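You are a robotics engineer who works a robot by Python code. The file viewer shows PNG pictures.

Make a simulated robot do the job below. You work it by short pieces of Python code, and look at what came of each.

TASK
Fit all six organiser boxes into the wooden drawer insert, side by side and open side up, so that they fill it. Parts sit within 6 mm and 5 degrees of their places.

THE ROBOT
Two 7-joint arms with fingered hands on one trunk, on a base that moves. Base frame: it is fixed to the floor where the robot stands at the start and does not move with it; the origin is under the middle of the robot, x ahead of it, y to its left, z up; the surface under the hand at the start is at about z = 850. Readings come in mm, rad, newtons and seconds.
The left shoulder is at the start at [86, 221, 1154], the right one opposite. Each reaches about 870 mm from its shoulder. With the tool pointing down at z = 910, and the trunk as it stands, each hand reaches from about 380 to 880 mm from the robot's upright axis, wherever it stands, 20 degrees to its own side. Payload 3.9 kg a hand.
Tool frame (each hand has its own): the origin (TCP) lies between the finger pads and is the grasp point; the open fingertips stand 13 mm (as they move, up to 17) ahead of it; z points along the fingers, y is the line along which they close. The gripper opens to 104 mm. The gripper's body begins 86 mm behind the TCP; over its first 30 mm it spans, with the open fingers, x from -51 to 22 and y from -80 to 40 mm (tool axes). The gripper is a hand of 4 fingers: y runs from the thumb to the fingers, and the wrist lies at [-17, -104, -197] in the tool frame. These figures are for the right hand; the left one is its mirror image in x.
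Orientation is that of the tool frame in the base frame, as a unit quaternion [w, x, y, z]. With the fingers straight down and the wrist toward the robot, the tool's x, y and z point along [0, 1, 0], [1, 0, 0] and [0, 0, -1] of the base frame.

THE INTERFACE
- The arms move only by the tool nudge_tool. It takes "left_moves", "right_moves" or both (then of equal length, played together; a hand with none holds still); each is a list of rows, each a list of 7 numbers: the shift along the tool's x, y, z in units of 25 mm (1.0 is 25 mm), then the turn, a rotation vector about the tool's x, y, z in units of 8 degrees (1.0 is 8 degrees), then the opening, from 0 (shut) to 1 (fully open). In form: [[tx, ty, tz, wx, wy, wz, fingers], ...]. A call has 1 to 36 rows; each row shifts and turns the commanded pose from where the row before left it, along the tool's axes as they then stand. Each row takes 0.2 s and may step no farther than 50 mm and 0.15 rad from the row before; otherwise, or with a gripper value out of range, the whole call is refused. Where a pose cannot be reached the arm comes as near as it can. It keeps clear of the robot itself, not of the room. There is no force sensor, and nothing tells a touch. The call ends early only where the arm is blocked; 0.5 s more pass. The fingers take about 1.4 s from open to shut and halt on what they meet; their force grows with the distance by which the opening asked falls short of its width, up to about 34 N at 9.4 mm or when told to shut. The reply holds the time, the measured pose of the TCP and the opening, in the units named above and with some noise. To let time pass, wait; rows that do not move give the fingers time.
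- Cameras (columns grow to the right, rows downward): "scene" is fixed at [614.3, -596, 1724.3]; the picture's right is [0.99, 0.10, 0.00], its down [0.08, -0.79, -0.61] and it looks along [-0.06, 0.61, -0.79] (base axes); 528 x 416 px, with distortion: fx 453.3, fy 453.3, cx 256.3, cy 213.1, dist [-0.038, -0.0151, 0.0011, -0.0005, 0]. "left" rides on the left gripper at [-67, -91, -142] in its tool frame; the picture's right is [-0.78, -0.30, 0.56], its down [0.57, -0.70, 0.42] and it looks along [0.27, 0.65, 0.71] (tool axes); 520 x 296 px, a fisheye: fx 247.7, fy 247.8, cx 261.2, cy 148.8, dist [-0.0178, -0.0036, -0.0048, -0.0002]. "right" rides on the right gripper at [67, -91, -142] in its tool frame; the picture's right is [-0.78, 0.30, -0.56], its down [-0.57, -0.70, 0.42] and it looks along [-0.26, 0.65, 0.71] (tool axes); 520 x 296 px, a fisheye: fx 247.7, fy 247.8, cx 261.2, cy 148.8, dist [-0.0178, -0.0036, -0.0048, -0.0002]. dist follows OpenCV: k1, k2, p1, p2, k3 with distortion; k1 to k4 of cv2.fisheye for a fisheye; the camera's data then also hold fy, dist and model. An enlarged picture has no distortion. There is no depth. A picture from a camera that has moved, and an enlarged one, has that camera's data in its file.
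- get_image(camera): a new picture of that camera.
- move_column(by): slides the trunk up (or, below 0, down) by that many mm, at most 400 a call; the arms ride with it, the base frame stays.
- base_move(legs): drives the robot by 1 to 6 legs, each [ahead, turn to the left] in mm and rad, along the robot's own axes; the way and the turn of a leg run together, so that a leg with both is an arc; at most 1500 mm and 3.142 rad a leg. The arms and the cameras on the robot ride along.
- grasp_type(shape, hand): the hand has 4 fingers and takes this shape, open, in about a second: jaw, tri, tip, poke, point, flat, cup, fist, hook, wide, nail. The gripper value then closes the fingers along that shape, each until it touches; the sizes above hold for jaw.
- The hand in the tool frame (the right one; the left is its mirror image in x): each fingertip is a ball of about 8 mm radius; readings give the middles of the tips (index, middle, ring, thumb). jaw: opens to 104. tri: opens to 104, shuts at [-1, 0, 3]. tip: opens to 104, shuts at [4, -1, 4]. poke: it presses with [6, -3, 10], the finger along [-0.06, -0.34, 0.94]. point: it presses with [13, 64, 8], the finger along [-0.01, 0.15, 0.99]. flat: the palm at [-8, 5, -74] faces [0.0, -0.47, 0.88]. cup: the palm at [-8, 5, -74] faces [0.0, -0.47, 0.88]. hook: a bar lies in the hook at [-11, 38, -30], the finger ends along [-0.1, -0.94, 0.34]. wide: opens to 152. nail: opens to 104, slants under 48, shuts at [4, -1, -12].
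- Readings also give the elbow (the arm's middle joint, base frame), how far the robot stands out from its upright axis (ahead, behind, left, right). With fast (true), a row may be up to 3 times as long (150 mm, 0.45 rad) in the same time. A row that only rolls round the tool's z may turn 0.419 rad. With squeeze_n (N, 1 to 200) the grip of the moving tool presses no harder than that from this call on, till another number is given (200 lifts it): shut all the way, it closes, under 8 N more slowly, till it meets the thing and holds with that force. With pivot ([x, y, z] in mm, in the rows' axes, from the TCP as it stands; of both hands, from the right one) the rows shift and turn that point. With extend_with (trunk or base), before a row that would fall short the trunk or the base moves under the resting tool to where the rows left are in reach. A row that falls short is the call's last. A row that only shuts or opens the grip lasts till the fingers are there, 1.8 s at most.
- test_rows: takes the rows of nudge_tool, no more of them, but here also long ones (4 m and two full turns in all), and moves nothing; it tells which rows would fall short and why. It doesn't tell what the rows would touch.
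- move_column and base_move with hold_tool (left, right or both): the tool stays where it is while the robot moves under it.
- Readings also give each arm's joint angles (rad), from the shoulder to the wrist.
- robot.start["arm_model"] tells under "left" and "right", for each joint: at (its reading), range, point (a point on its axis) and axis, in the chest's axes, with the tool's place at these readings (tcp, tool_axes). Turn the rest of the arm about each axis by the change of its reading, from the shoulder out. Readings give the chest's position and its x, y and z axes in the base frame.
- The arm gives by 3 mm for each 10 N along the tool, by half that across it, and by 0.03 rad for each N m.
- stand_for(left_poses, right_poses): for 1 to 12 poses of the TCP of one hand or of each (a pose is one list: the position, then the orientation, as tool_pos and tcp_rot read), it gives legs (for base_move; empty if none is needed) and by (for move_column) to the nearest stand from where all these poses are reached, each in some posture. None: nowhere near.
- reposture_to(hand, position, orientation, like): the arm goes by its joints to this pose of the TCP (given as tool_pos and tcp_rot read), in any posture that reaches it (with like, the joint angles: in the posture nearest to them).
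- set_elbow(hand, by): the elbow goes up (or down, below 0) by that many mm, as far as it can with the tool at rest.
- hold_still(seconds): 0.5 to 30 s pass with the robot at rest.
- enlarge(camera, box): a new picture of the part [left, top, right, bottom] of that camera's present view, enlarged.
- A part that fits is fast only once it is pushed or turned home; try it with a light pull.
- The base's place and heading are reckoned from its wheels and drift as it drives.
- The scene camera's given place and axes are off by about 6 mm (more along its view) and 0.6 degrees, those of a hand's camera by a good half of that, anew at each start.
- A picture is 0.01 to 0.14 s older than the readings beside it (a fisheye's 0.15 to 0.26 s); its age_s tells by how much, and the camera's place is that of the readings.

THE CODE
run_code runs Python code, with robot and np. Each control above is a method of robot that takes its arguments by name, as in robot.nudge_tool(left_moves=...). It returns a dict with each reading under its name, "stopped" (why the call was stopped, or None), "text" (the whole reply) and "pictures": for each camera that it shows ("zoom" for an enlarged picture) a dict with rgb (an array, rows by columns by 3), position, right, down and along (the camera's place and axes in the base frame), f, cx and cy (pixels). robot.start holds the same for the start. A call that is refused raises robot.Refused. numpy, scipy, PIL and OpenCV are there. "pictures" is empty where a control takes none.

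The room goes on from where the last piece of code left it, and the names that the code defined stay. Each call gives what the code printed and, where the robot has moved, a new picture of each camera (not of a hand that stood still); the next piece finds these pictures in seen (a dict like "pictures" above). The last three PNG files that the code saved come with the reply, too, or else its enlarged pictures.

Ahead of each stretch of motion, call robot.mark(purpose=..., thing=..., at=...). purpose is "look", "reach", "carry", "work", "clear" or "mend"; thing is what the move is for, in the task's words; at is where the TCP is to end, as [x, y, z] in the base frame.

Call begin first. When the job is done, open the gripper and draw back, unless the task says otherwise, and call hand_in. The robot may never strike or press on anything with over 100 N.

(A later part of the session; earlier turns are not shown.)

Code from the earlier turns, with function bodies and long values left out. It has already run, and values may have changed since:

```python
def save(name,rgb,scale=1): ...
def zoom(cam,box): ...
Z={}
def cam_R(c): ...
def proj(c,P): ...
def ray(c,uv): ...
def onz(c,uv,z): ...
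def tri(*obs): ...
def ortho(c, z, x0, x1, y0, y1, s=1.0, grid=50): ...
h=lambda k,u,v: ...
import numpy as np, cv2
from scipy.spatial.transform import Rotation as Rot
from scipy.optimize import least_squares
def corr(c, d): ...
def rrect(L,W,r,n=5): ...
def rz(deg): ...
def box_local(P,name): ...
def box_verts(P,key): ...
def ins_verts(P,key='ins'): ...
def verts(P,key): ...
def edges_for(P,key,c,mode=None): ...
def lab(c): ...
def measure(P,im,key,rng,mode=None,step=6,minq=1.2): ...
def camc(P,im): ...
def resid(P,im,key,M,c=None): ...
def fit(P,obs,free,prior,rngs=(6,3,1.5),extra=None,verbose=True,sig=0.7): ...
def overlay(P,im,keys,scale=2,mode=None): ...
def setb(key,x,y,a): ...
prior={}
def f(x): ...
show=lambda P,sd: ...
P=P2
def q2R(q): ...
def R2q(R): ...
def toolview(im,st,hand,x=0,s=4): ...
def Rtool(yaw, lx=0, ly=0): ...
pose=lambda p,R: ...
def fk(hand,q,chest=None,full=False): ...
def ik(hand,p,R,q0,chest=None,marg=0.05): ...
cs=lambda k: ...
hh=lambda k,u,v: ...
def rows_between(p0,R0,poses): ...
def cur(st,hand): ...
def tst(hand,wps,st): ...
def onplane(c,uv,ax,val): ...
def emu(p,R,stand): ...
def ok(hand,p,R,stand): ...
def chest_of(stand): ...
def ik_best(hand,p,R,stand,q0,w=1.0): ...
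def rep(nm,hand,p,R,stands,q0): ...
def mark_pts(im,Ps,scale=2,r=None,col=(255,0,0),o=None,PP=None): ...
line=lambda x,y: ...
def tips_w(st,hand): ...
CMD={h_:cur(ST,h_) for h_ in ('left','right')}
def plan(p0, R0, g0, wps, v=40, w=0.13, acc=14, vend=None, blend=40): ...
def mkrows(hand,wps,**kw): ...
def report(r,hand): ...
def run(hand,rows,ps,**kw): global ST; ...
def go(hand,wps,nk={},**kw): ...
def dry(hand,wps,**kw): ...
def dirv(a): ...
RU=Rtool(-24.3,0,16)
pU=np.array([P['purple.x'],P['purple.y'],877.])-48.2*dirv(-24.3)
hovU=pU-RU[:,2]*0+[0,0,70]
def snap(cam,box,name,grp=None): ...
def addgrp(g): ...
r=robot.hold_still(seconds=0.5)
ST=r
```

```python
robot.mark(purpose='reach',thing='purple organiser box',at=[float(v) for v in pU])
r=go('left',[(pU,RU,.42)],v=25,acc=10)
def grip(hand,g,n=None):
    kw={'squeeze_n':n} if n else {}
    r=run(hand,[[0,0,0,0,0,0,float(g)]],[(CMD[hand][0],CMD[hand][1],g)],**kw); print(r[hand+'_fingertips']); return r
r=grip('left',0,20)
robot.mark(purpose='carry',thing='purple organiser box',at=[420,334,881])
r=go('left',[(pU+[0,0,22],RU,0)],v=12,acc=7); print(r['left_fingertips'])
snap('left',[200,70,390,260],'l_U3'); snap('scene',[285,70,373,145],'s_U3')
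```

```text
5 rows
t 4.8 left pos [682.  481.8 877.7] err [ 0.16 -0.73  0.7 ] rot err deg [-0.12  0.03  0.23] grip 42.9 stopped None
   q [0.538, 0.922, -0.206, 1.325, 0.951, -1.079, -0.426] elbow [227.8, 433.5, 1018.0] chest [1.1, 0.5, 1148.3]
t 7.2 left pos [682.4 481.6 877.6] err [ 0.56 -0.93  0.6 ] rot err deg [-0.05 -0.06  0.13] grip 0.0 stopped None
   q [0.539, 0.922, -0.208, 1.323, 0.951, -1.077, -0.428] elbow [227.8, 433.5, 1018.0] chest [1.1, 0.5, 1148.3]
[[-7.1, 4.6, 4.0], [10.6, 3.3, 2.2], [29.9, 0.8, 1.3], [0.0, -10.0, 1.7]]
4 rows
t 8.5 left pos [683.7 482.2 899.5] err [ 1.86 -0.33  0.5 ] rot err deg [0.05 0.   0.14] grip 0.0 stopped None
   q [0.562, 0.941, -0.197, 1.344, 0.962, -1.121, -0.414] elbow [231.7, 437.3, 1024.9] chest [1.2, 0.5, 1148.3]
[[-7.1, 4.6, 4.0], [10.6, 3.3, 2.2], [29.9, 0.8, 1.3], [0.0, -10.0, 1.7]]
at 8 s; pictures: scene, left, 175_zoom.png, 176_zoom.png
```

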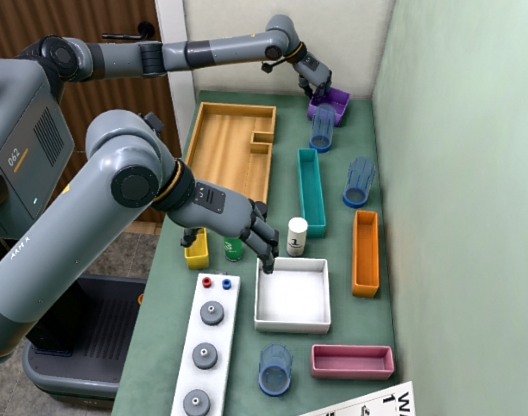

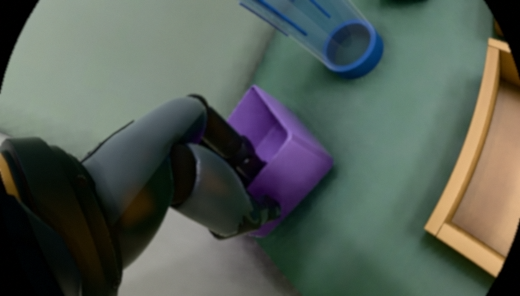

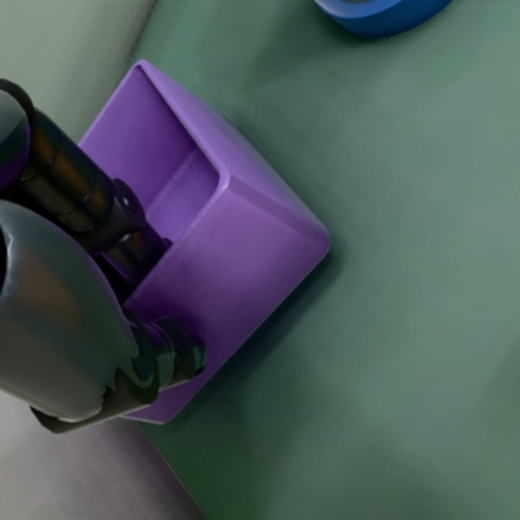

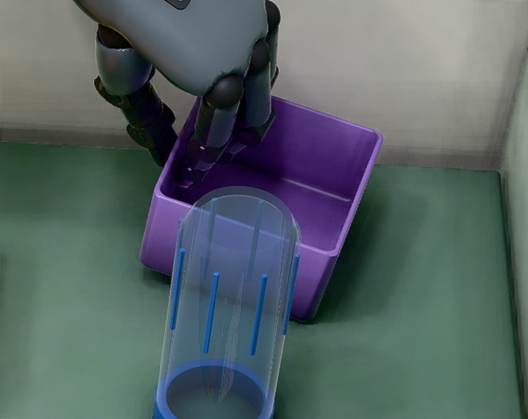

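```python
HUE={'purple':(285,30),'teal':(178,14),'orange':(26,14),'pink':(338,22),'yellow':(46,12)}
def hsv(im):
    if '_hsv' not in im: im['_hsv']=cv2.cvtColor(cv2.GaussianBlur(im['rgb'],(3,3),0).astype(np.float32)/255,cv2.COLOR_RGB2HSV)
    return im['_hsv']
def iscol(im,name,uv):
    H_=hsv(im); u=np.clip(uv[:,0].round().astype(int),0,H_.shape[1]-1); v=np.clip(uv[:,1].round().astype(int),0,H_.shape[0]-1); c=H_[v,u]
    if name=='white': return (c[:,1]<.25)&(c[:,2]>.42)
    if name=='ins': return (abs((c[:,0]-36+180)%360-180)<14)&(c[:,1]>.25)&(c[:,2]>.2)
    h0,dh=HUE[name]; return (abs((c[:,0]-h0+180)%360-180)<dh)&(c[:,1]>(.45 if name=='teal' else .2))&(c[:,2]>.22)
if 'measure0' not in globals(): measure0=measure
def measure(P,im,key,rng,mode=None,**kw):
    M=measure0(P,im,key,rng,mode,**kw)
    if len(M)==0: return M
    name=key.split('@')[0]
    a=iscol(im,name,M[:,3:5]+2.5*M[:,5:7]); b=iscol(im,name,M[:,3:5]-2.5*M[:,5:7])
    if name=='ins': k=a|b
    else:
        c=camc(P,im); ctr=proj(c,verts(P,key).mean(0))[0]; sgn=((ctr-M[:,3:5])*M[:,5:7]).sum(1)>0
        ins_=np.where(sgn,a,b); out_=np.where(sgn,b,a)
        k=ins_ if mode=='top' else ins_&~out_
        # drop edges whose outer side is the dark hand
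        o=M[:,3:5]-np.where(sgn,1,-1)[:,None]*3*M[:,5:7]; H_=hsv(im)
        val=H_[np.clip(o[:,1].round().astype(int),0,H_.shape[0]-1),np.clip(o[:,0].round().astype(int),0,H_.shape[1]-1),2]
        k=k&(val>.1)
    return M[k]
K6=['x','y','z','a','rx','ry']
def boxpose(P,key):
    R=rz(P[key+'.a'])@Rot.from_rotvec(np.radians([P.get(key+'.rx',0),P.get(key+'.ry',0),0])).as_matrix()
    return np.array([P[key+'.x'],P[key+'.y'],P.get(key+'.z',P['zt']+(P['ft'] if '@in' in key else 0))]),R
def setpose(P,key,p,R):
    def f(x): return Rot.from_matrix((rz(x[0])@Rot.from_rotvec(np.radians([x[1],x[2],0])).as_matrix()).T@R).as_rotvec()
    x=least_squares(f,[np.degrees(np.arctan2(R[1,0],R[0,0])),0,0]).x
    for k,v in zip(K6,[*p,*x]): P[key+'.'+k]=float(v)
def init_pts(key,pts):
    fr=[key+'.'+k for k in K6]
    def f(x):
        Q=dict(P); Q.update(zip(fr,x)); V=verts(Q,key)
        return np.concatenate([proj(camc(Q,Z[k]),V[i])[0]-np.array(uv) for k,i,uv in pts])
    s=least_squares(f,[P[k] for k in fr]); P.update(zip(fr,s.x)); print('init',s.x,abs(s.fun).max())
def fit6(key,ims,rngs=(3,1.5,1),more=[],morefree=[]):
    global P
    fr=[key+'.'+k for k in K6]
    P,sd=fit(P,[(Z[k],key) if isinstance(k,str) else (Z[k[0]],key,k[1]) for k in ims]+more,fr+morefree,prior,rngs=rngs); show(P,sd)
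p_,R_=boxpose(P,'purple'); setpose(P,'purple@h1',p_+[0,0,22],R_)
init_pts('purple@h1',[('s_U3',2,(382,134)),('s_U3',12,(155,193)),('s_U3',17,(333,253)),('s_U3',32,(141,262)),('s_U3',37,(305,322)),('l_U3',17,(141,60)),('l_U3',12,(226,177)),('l_U3',32,(330,240)),('l_U3',27,(160,424))])
fit6('purple@h1',['s_U3','l_U3'])
save('a.png',overlay(P,Z['l_U3'],['purple@h1'])); save('b.png',overlay(P,Z['s_U3'],['purple@h1']))
print(verts(P,'purple@h1')[[22,27,32,37]])
```

```text
init [724.71 469.18 859.97 -15.44   3.46   8.05] 2.951854404627511
s_U3 purple@h1 53 med|r| 0.12 mm
l_U3 purple@h1 43 med|r| 0.07 mm
purple@h1.x 725.85(0.29), purple@h1.y 468.98(0.27), purple@h1.z 859.25(0.27), purple@h1.a -15.80(0.27), purple@h1.rx 3.41(0.41), purple@h1.ry 6.36(0.38)
[[783.29 501.18 857.35]
 [694.11 526.1  867.67]
 [668.5  436.7  862.14]
 [757.68 411.78 851.83]]
at 8 s; pictures: a.png, b.png
```

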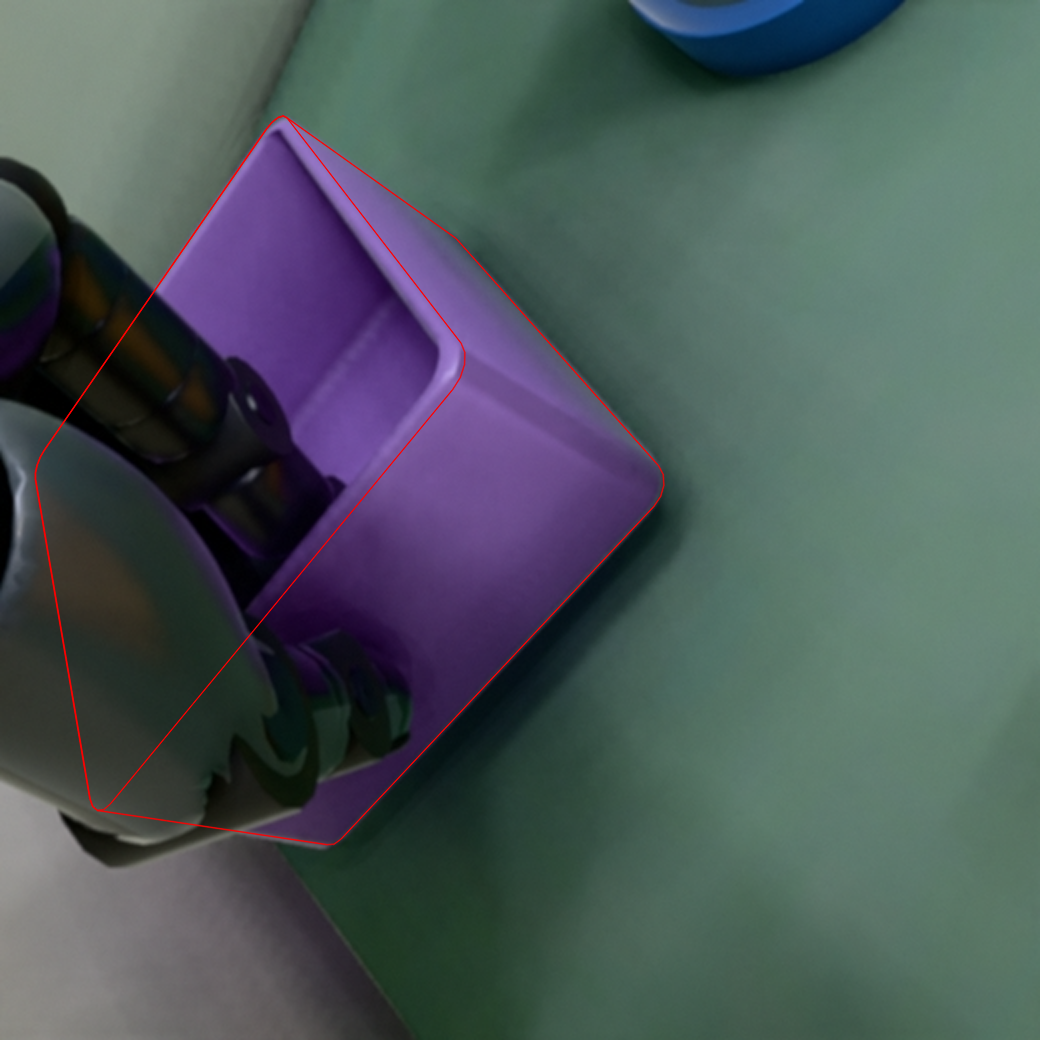

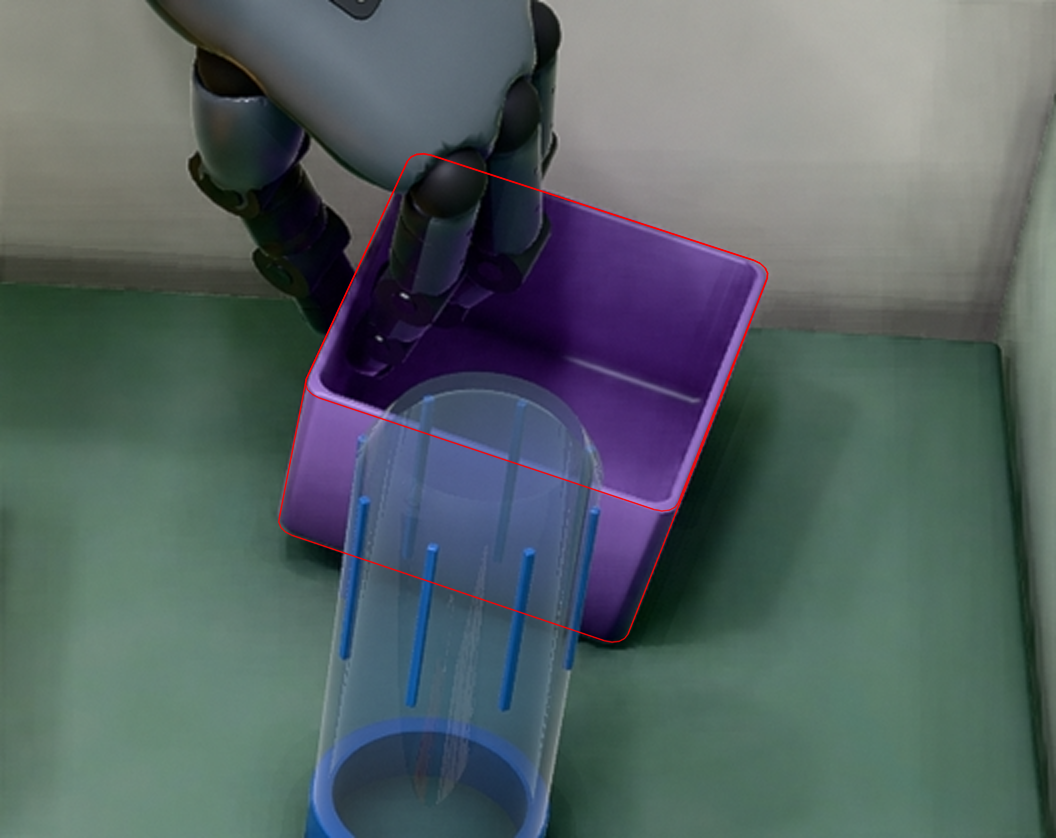

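```python
def inhand(key,hand,st):
    p,R=cur(st,hand); pb,Rb=boxpose(P,key); return R.T@(pb-p),R.T@Rb
IH=inhand('purple@h1','left',ST); print(IH[0])
def slot(x,y,a=0,dz=0):
    R=rz(P['ins.a']); return np.array([P['ins.x'],P['ins.y'],P['zt']+P['ft']+dz])+R@[x,y,0],R@rz(a)
def tool_for(pb,Rb,IH):
    R=Rb@IH[1].T; return pb-R@IH[0],R
pT,RT=tool_for(*slot(0.8,75.2),IH); print(pT,RT)
robot.mark(purpose='carry',thing='purple organiser box',at=[float(v) for v in pT])
r=robot.move_column(by=230); ST=r
for h_ in CMD: CMD[h_]=(CMD[h_][0]+[0,0,230],CMD[h_][1]); report(r,h_)
def carry_key(key,hand,IH):
    p,R=cur(ST,hand); setpose(P,key,p+R@IH[0],R@IH[1])
snap('left',[200,70,390,260],'l_U4'); carry_key('purple@h2','left',IH)
save('a.png',overlay(P,Z['l_U4'],['purple@h2']))
dry('left',[(pT+[-3,0,110],RT,0,60),(pT+[-3,0,52],RT,0)])
```

```text
[-6.13 43.88 40.1 ]
[421.22 338.32 886.32] [[ 0.12  0.98  0.15]
 [ 0.97 -0.15  0.22]
 [ 0.23  0.12 -0.97]]
t 11.9 left pos [ 683.9  482.8 1127. ] err [ 2.06  0.27 -2.  ] rot err deg [-0.11  0.04  0.14] grip 0.0 stopped None
   q [0.564, 0.949, -0.204, 1.344, 0.97, -1.117, -0.412] elbow [233.3, 436.4, 1257.1] chest [0.6, -0.1, 1374.8]
t 11.9 right pos [ 539.9 -235.  1412.8] err [-1.3  1.5  0.8] rot err deg [0.   0.16 0.  ] grip 103.8 stopped None
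   q [1.246, 1.433, -0.56, 1.744, -1.7, 1.597, -2.552] elbow [225.7, -469.7, 1445.0] chest [0.6, -0.1, 1374.8]
12 every row is in reach
left fingertips at the last pose, as now bent (base frame): [[423.0, 331.0, 934.0], [424.0, 348.0, 939.0], [424.0, 365.0, 946.0], [410.0, 339.0, 936.0]]
at 12 s; pictures: scene, right, left, a.png
```

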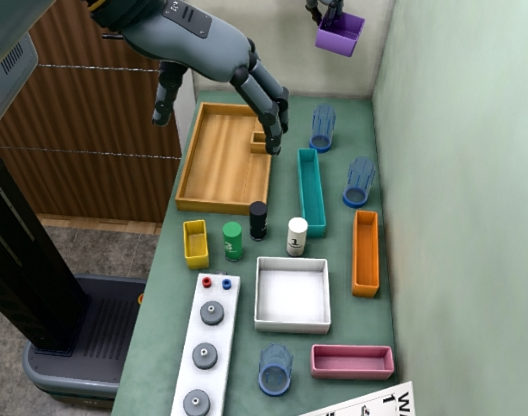

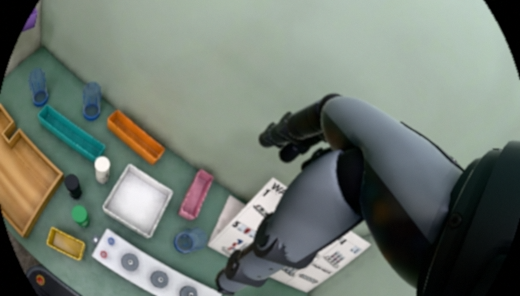

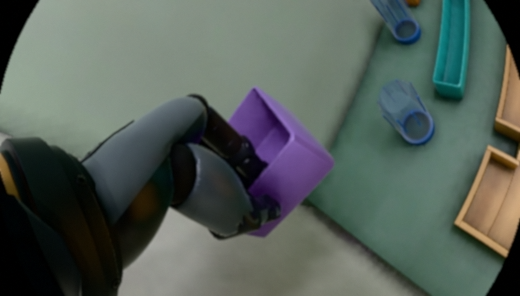

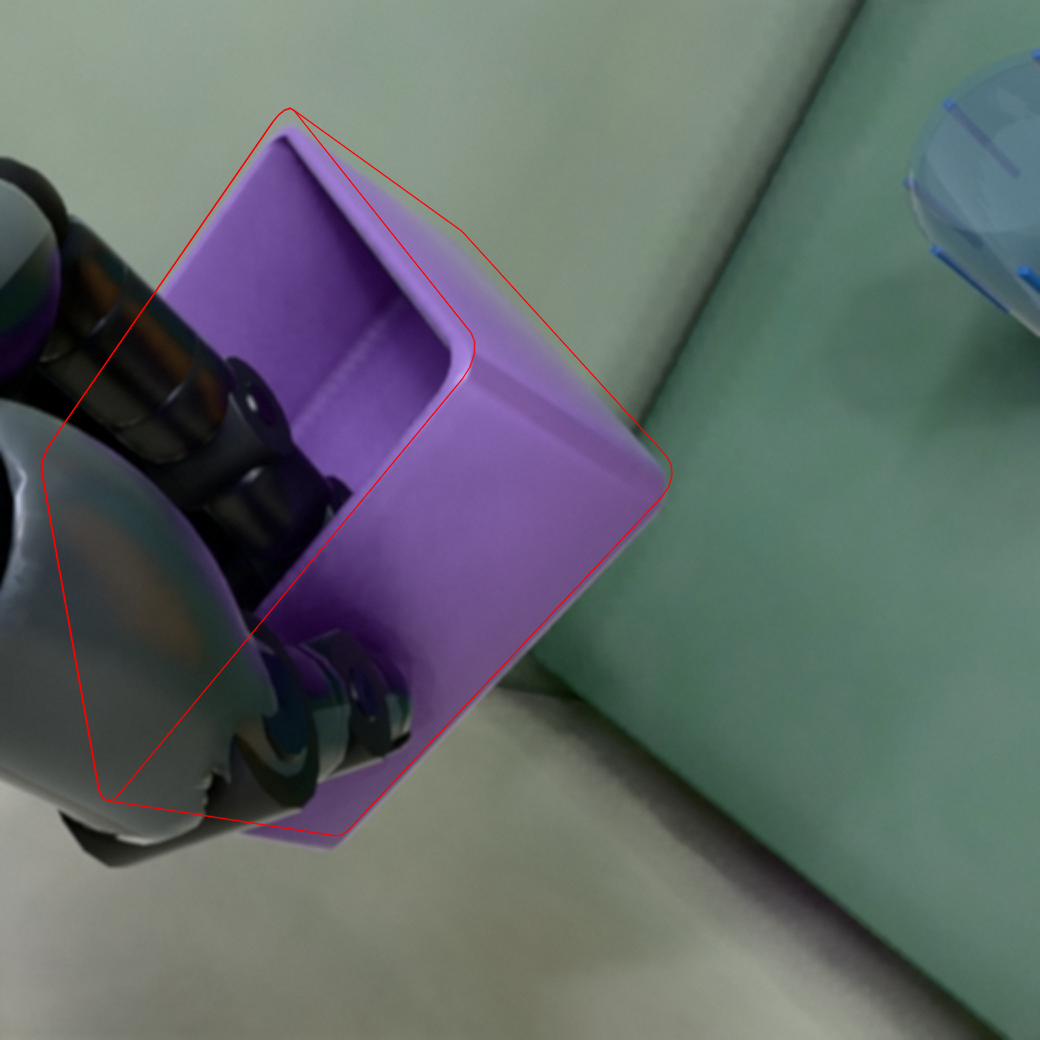

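```python
robot.mark(purpose='carry',thing='purple organiser box',at=[float(v) for v in pT])
r=go('left',[(pT+[-3,0,110],RT,0,60),(pT+[-3,0,50],RT,0)],v=35,acc=10)
snap('left',[200,70,390,260],'l_U5'); snap('left',[230,0,520,296],'l_U5w'); snap('scene',[170,70,290,180],'s_U5')
carry_key('purple@h2','left',IH)
for k in ['l_U3','l_U4','l_U5']:
    p,R=cur(Z[k]['st'],'left'); print(k,R.T@(Z[k]['position']-p),R.T@Z[k]['along'])
save('a.png',overlay(P,Z['l_U5'],['purple@h2','ins'])); save('b.png',overlay(P,Z['l_U5w'],['purple@h2','ins'])); save('c.png',overlay(P,Z['s_U5'],['purple@h2','ins']))
```

```text
14 rows
t 15.1 left pos [419.3 336.5 936.5] err [ 1.08 -1.82  0.18] rot err deg [-0.03 -0.21 -0.21] grip 0.0 stopped None
   q [-0.525, 0.539, -0.208, 2.135, -0.026, -0.768, 0.262] elbow [-54.7, 358.8, 1148.7] chest [0.0, -0.6, 1375.9]
l_U3 [ -68.89  -88.96 -143.07] [0.26 0.65 0.71]
l_U4 [ -67.09  -89.65 -143.46] [0.26 0.65 0.71]
l_U5 [ -67.84  -90.68 -141.72] [0.27 0.65 0.71]
at 15 s; pictures: scene, left, a.png, b.png, c.png
```

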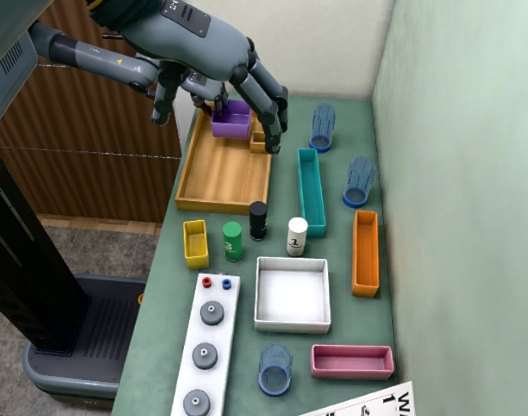

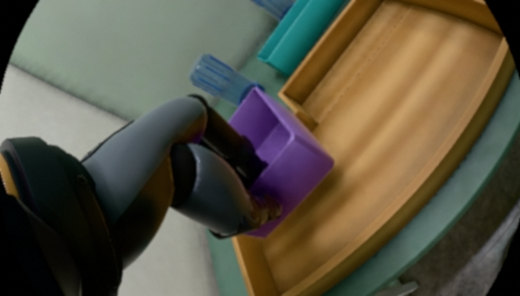

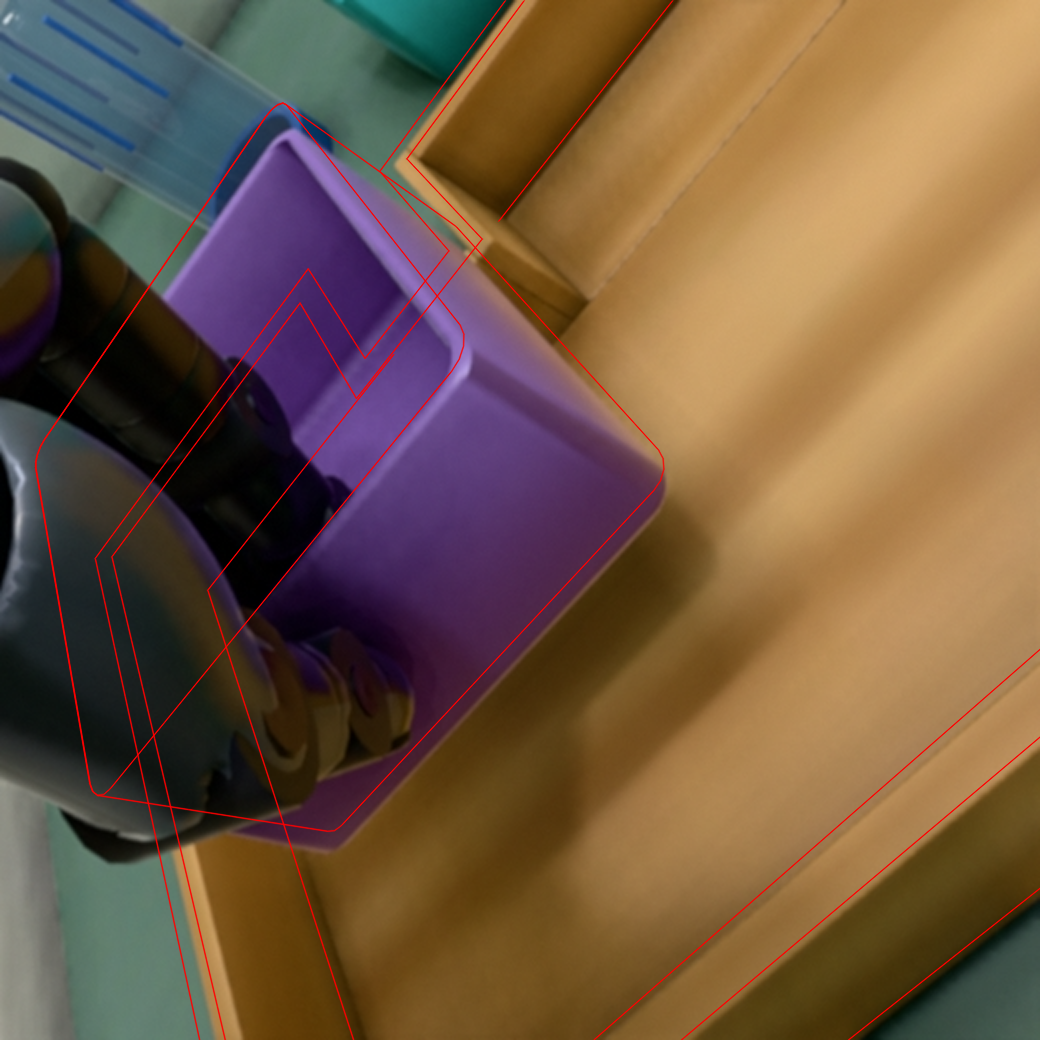

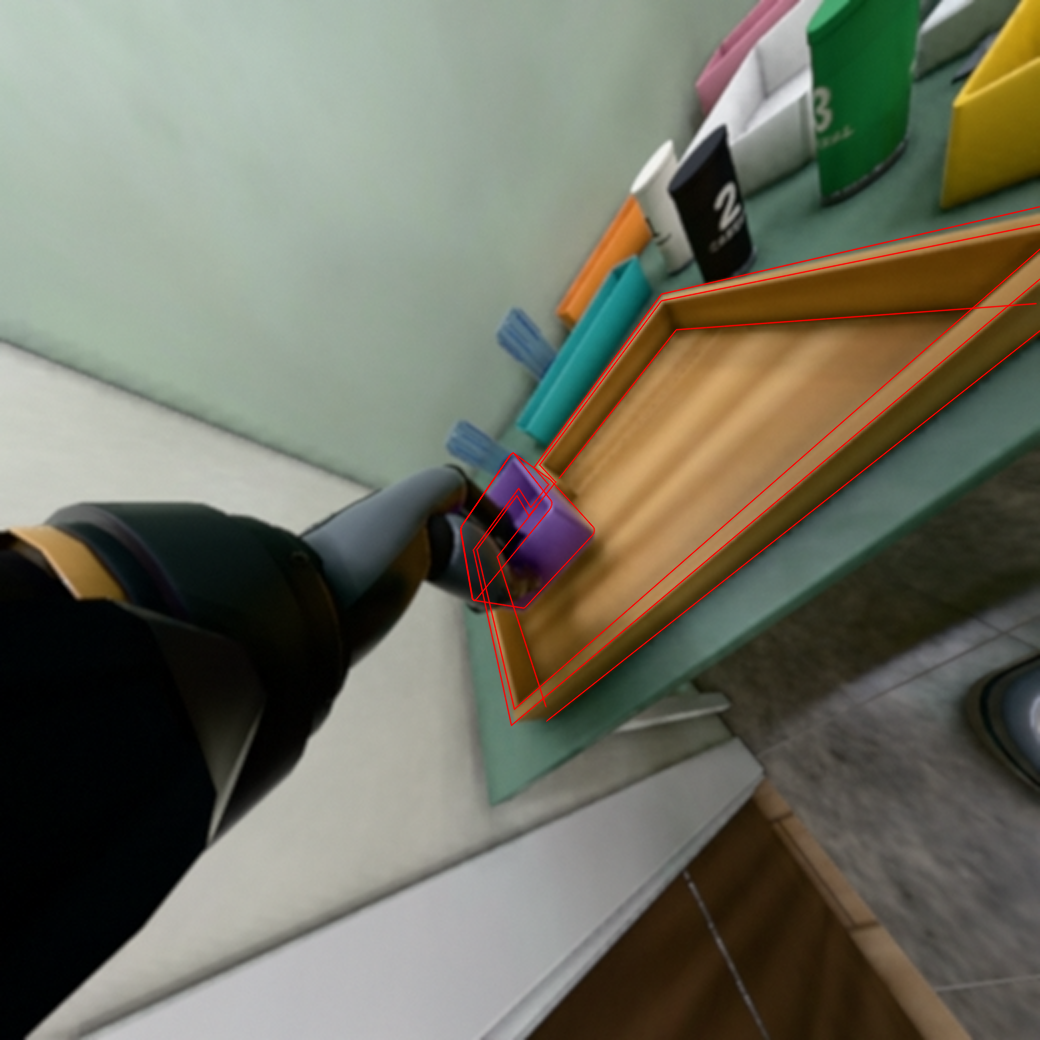

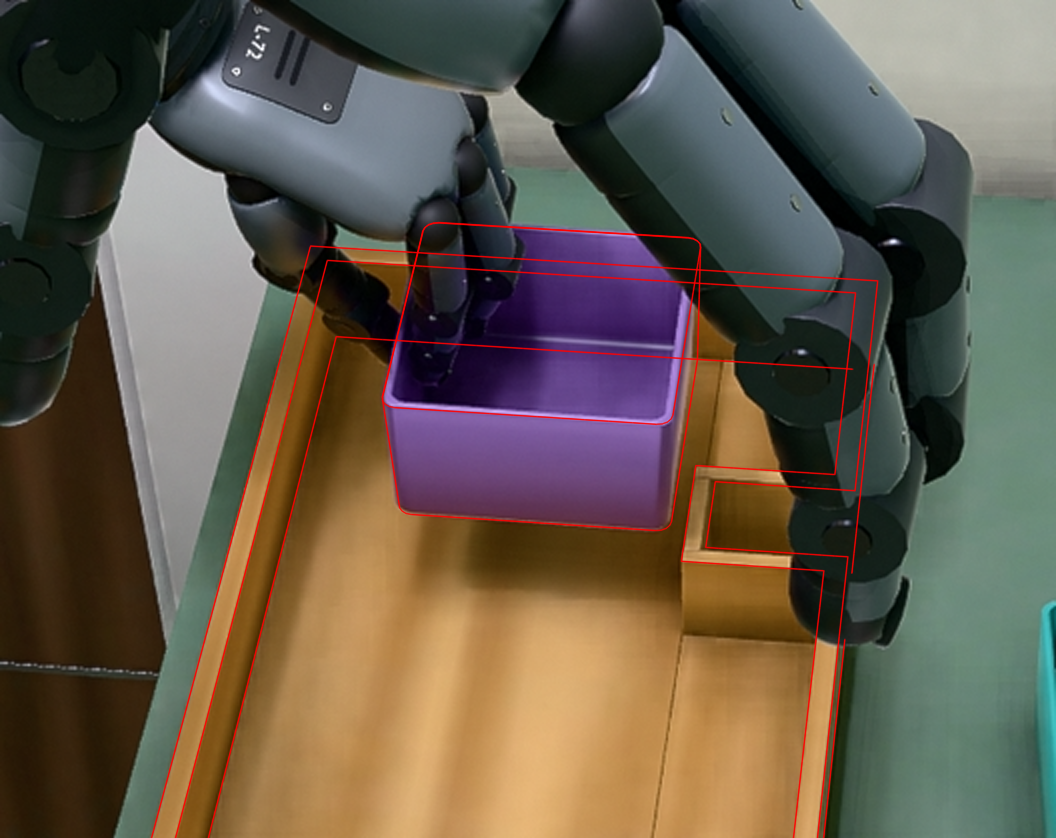

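```python
def addgrp(g,ims=[]):
    for i in range(6):
        P[g+'.%d'%i]=0; prior[g+'.%d'%i]=(0,1.5 if i<3 else 0.25)
    for k in ims: Z[k]['grp']=g
    return [g+'.%d'%i for i in range(6)]
g2=addgrp('g2',['l_U5','l_U5w'])
fit6('purple@h2',['l_U5','s_U5'],rngs=(4,2,1),more=[(Z['l_U5'],'ins'),(Z['l_U5w'],'ins')],morefree=g2)
def rel(key):
    p,R=boxpose(P,key); p0,R0=slot(0,0); Q={}; setpose(Q,'k',R0.T@(p-p0),R0.T@R); return np.array([Q['k.'+k] for k in K6])
print('rel',rel('purple@h2'))
save('a.png',overlay(P,Z['l_U5'],['purple@h2','ins'])); save('c.png',overlay(P,Z['s_U5'],['purple@h2','ins']))
c=camc(P,Z['l_U5w'])
print('floor seen under table',onz(c,np.array([[725,660],[900,545],[1035,455],[728,706]])/2,0))
print('base corner',onz(c,np.array([[970,715]])/2,150))
```

```text
l_U5 purple@h2 26 med|r| 0.06 mm
s_U5 purple@h2 20 med|r| 0.24 mm
l_U5 ins 182 med|r| 0.21 mm
l_U5w ins 329 med|r| 0.38 mm
purple@h2.x 467.37(0.88), purple@h2.y 336.08(0.75), purple@h2.z 900.04(0.86), purple@h2.a 1.15(0.84), purple@h2.rx 1.02(0.98), purple@h2.ry -2.24(1.69), g2.0 -3.47(0.61), g2.1 -0.82(0.68), g2.2 -1.77(0.31), g2.3 -0.15(0.10), g2.4 0.13(0.11), g2.5 0.10(0.08)
rel [-1.38 76.71 48.69  1.48  1.02 -2.24]
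floor seen under table [[ 452.8   448.19    0.  ]
 [ 447.46  -53.67    0.  ]
 [ 446.3  -318.33    0.  ]
 [ 367.1   534.89    0.  ]]
base corner [[208.42 191.1  150.  ]]
at 15 s; pictures: a.png, c.png
```

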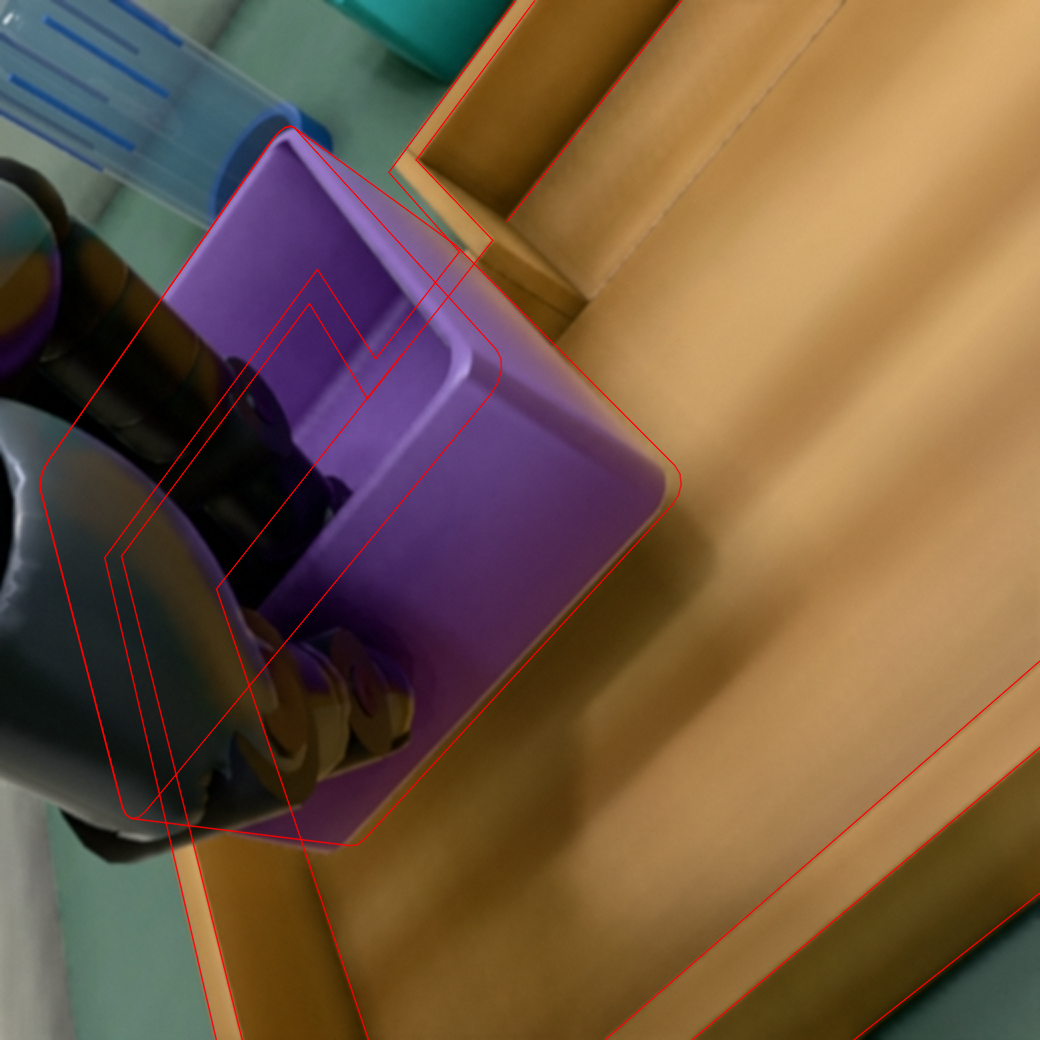

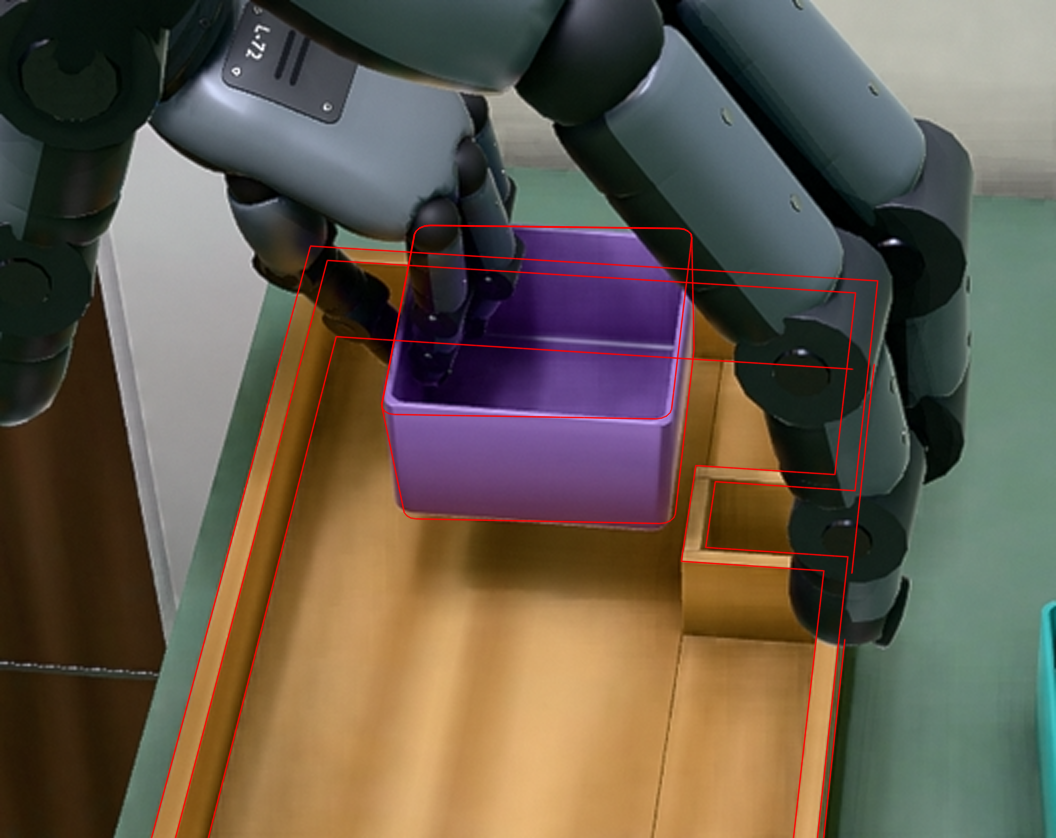

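```python
HUE['purple']=(295,48)
def measure(P,im,key,rng,mode=None,**kw):
    M=measure0(P,im,key,rng,mode,**kw)
    if len(M)==0: return M
    name=key.split('@')[0]
    if name=='ins':
        k=iscol(im,name,M[:,3:5]+3*M[:,5:7])|iscol(im,name,M[:,3:5]-3*M[:,5:7])
        H_=hsv(im)
        for s_ in (3,-3):
            o=M[:,3:5]+s_*M[:,5:7]; k&=H_[np.clip(o[:,1].round().astype(int),0,H_.shape[0]-1),np.clip(o[:,0].round().astype(int),0,H_.shape[1]-1),2]>.1
    else:
        c=camc(P,im); ctr=proj(c,verts(P,key).mean(0))[0]; sg=np.where(((ctr-M[:,3:5])*M[:,5:7]).sum(1)>0,1,-1)[:,None]
        k=iscol(im,name,M[:,3:5]+sg*3*M[:,5:7])
        if mode!='top': k&=~iscol(im,name,M[:,3:5]-sg*5*M[:,5:7])
    return M[k]
def overlay2(P,im,keys,mode=None,rng=1.5):
    o=overlay(P,im,keys)
    for key in keys:
        for m in measure(P,im,key,rng,mode): cv2.circle(o,(int((m[3]+.5)*2),int((m[4]+.5)*2)),2,(0,255,255),-1)
    return o
carry_key('purple@h2','left',IH)
init_pts('purple@h2',[('s_U5',12,(193.5,202)),('s_U5',17,(334,210.5)),('s_U5',32,(200,255)),('s_U5',37,(332,263)),('l_U5',17,(144,63)),('l_U5',12,(234,182)),('l_U5',32,(333,243)),('l_U5',27,(163,425))])
fit6('purple@h2',['l_U5','s_U5'],rngs=(2,1.2,1),more=[(Z['l_U5'],'ins'),(Z['l_U5w'],'ins')],morefree=g2)
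print('rel',rel('purple@h2'))
save('a.png',overlay2(P,Z['l_U5'],['purple@h2'])); save('c.png',overlay2(P,Z['s_U5'],['purple@h2']))
```

```text
init [466.52 336.77 901.19   0.12   1.15   1.18] 3.2640796397280383
l_U5 purple@h2 76 med|r| 0.04 mm
s_U5 purple@h2 26 med|r| 0.26 mm
l_U5 ins 173 med|r| 0.19 mm
l_U5w ins 326 med|r| 0.37 mm
purple@h2.x 465.92(0.35), purple@h2.y 336.73(0.47), purple@h2.z 902.08(0.34), purple@h2.a 0.22(0.52), purple@h2.rx 0.86(0.67), purple@h2.ry 0.67(0.38), g2.0 -3.58(0.59), g2.1 -0.77(0.66), g2.2 -1.74(0.29), g2.3 -0.15(0.10), g2.4 0.15(0.11), g2.5 0.09(0.08)
rel [-2.83 77.36 50.73  0.56  0.86  0.67]
at 15 s; pictures: a.png, c.png
```

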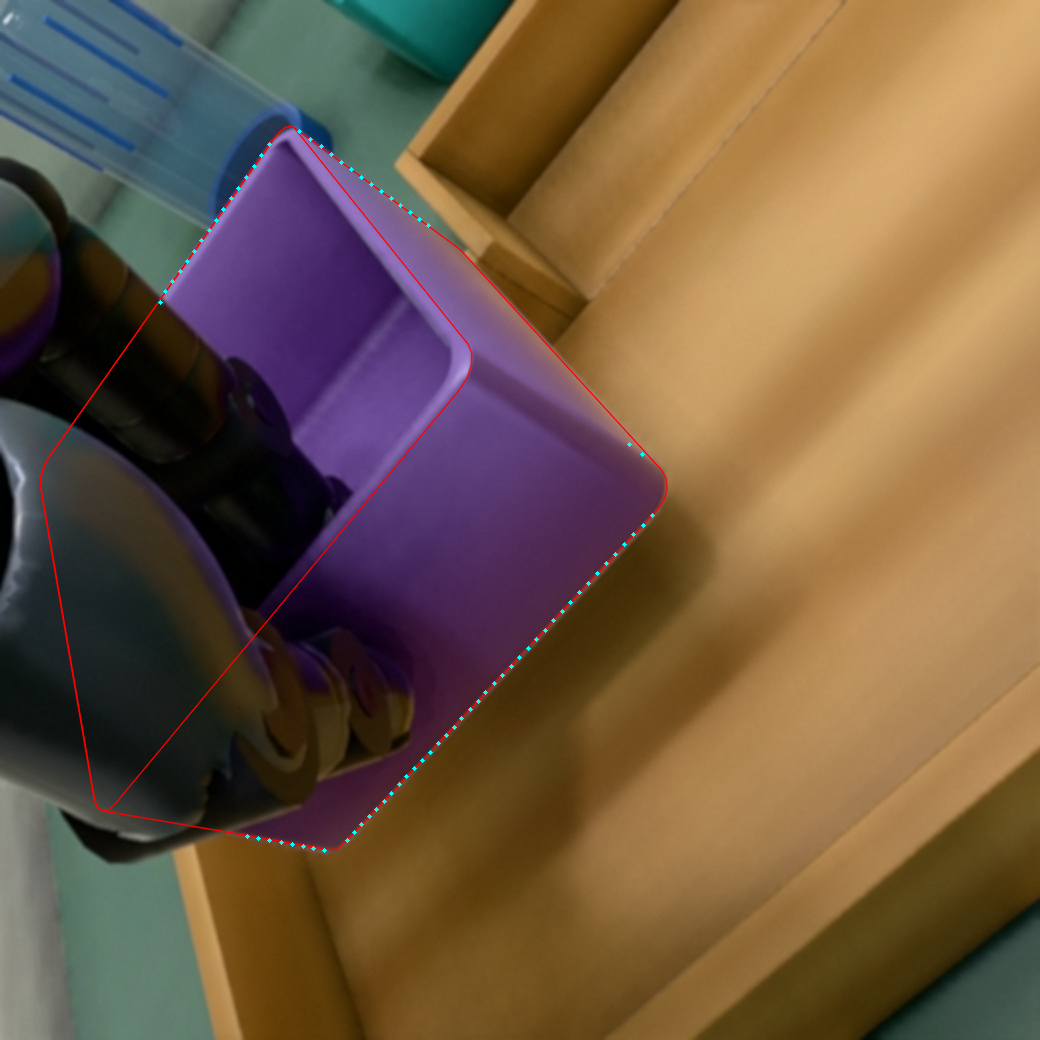

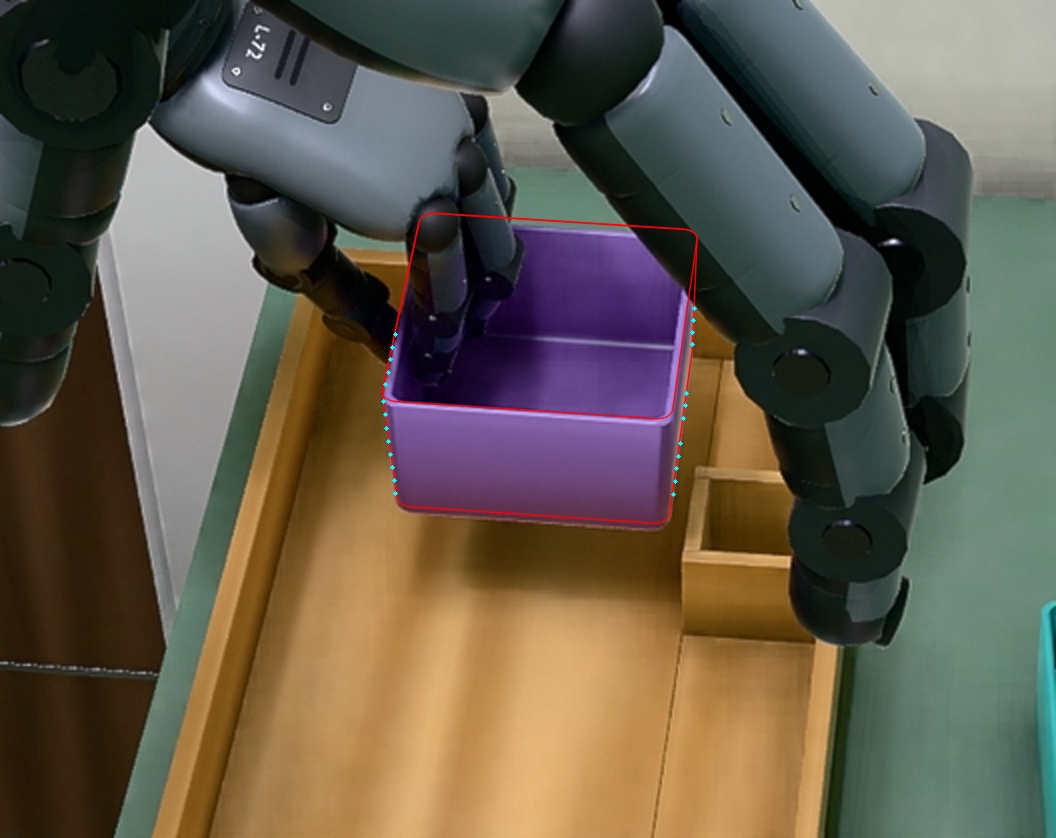

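```python
r=robot.hold_still(seconds=0.5); ST=r; report(r,'left')
snap('left',[200,70,390,260],'l_U5'); snap('left',[230,0,520,296],'l_U5w'); snap('scene',[190,80,280,160],'s_U5'); snap('left',[260,20,440,200],'l_U5m')
print(Z['l_U5']['age_s'],Z['s_U5']['age_s'])
g2=addgrp('g2',['l_U5','l_U5w','l_U5m'])
fit6('purple@h2',['l_U5','s_U5'],rngs=(4,2,1.2,1),more=[(Z['l_U5'],'ins'),(Z['l_U5w'],'ins'),(Z['l_U5m'],'ins')],morefree=g2)
print('rel',rel('purple@h2'))
save('a.png',overlay2(P,Z['l_U5'],['purple@h2','ins'])); save('c.png',overlay2(P,Z['s_U5'],['purple@h2','ins'])); save('b.png',overlay2(P,Z['l_U5m'],['ins']))
```

```text
t 15.6 left pos [419.4 336.7 936.5] err [ 1.18 -1.62  0.18] rot err deg [-0.11 -0.13 -0.21] grip 0.0 stopped None
   q [-0.525, 0.541, -0.206, 2.135, -0.026, -0.768, 0.262] elbow [-54.7, 358.8, 1148.7] chest [0.2, -0.4, 1375.9]
0.238 0.081
l_U5 purple@h2 73 med|r| 0.03 mm
s_U5 purple@h2 67 med|r| 0.07 mm
l_U5 ins 166 med|r| 0.13 mm
l_U5w ins 327 med|r| 0.38 mm
l_U5m ins 245 med|r| 0.29 mm
purple@h2.x 465.71(0.35), purple@h2.y 336.82(0.31), purple@h2.z 898.92(0.28), purple@h2.a 0.32(0.37), purple@h2.rx 0.79(0.36), purple@h2.ry 1.04(0.33), g2.0 -1.22(0.43), g2.1 0.55(0.45), g2.2 0.14(0.23), g2.3 -0.12(0.08), g2.4 0.22(0.09), g2.5 0.06(0.04)
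rel [-3.05 77.45 47.58  0.66  0.79  1.04]
at 16 s; pictures: scene, a.png, c.png, b.png
```

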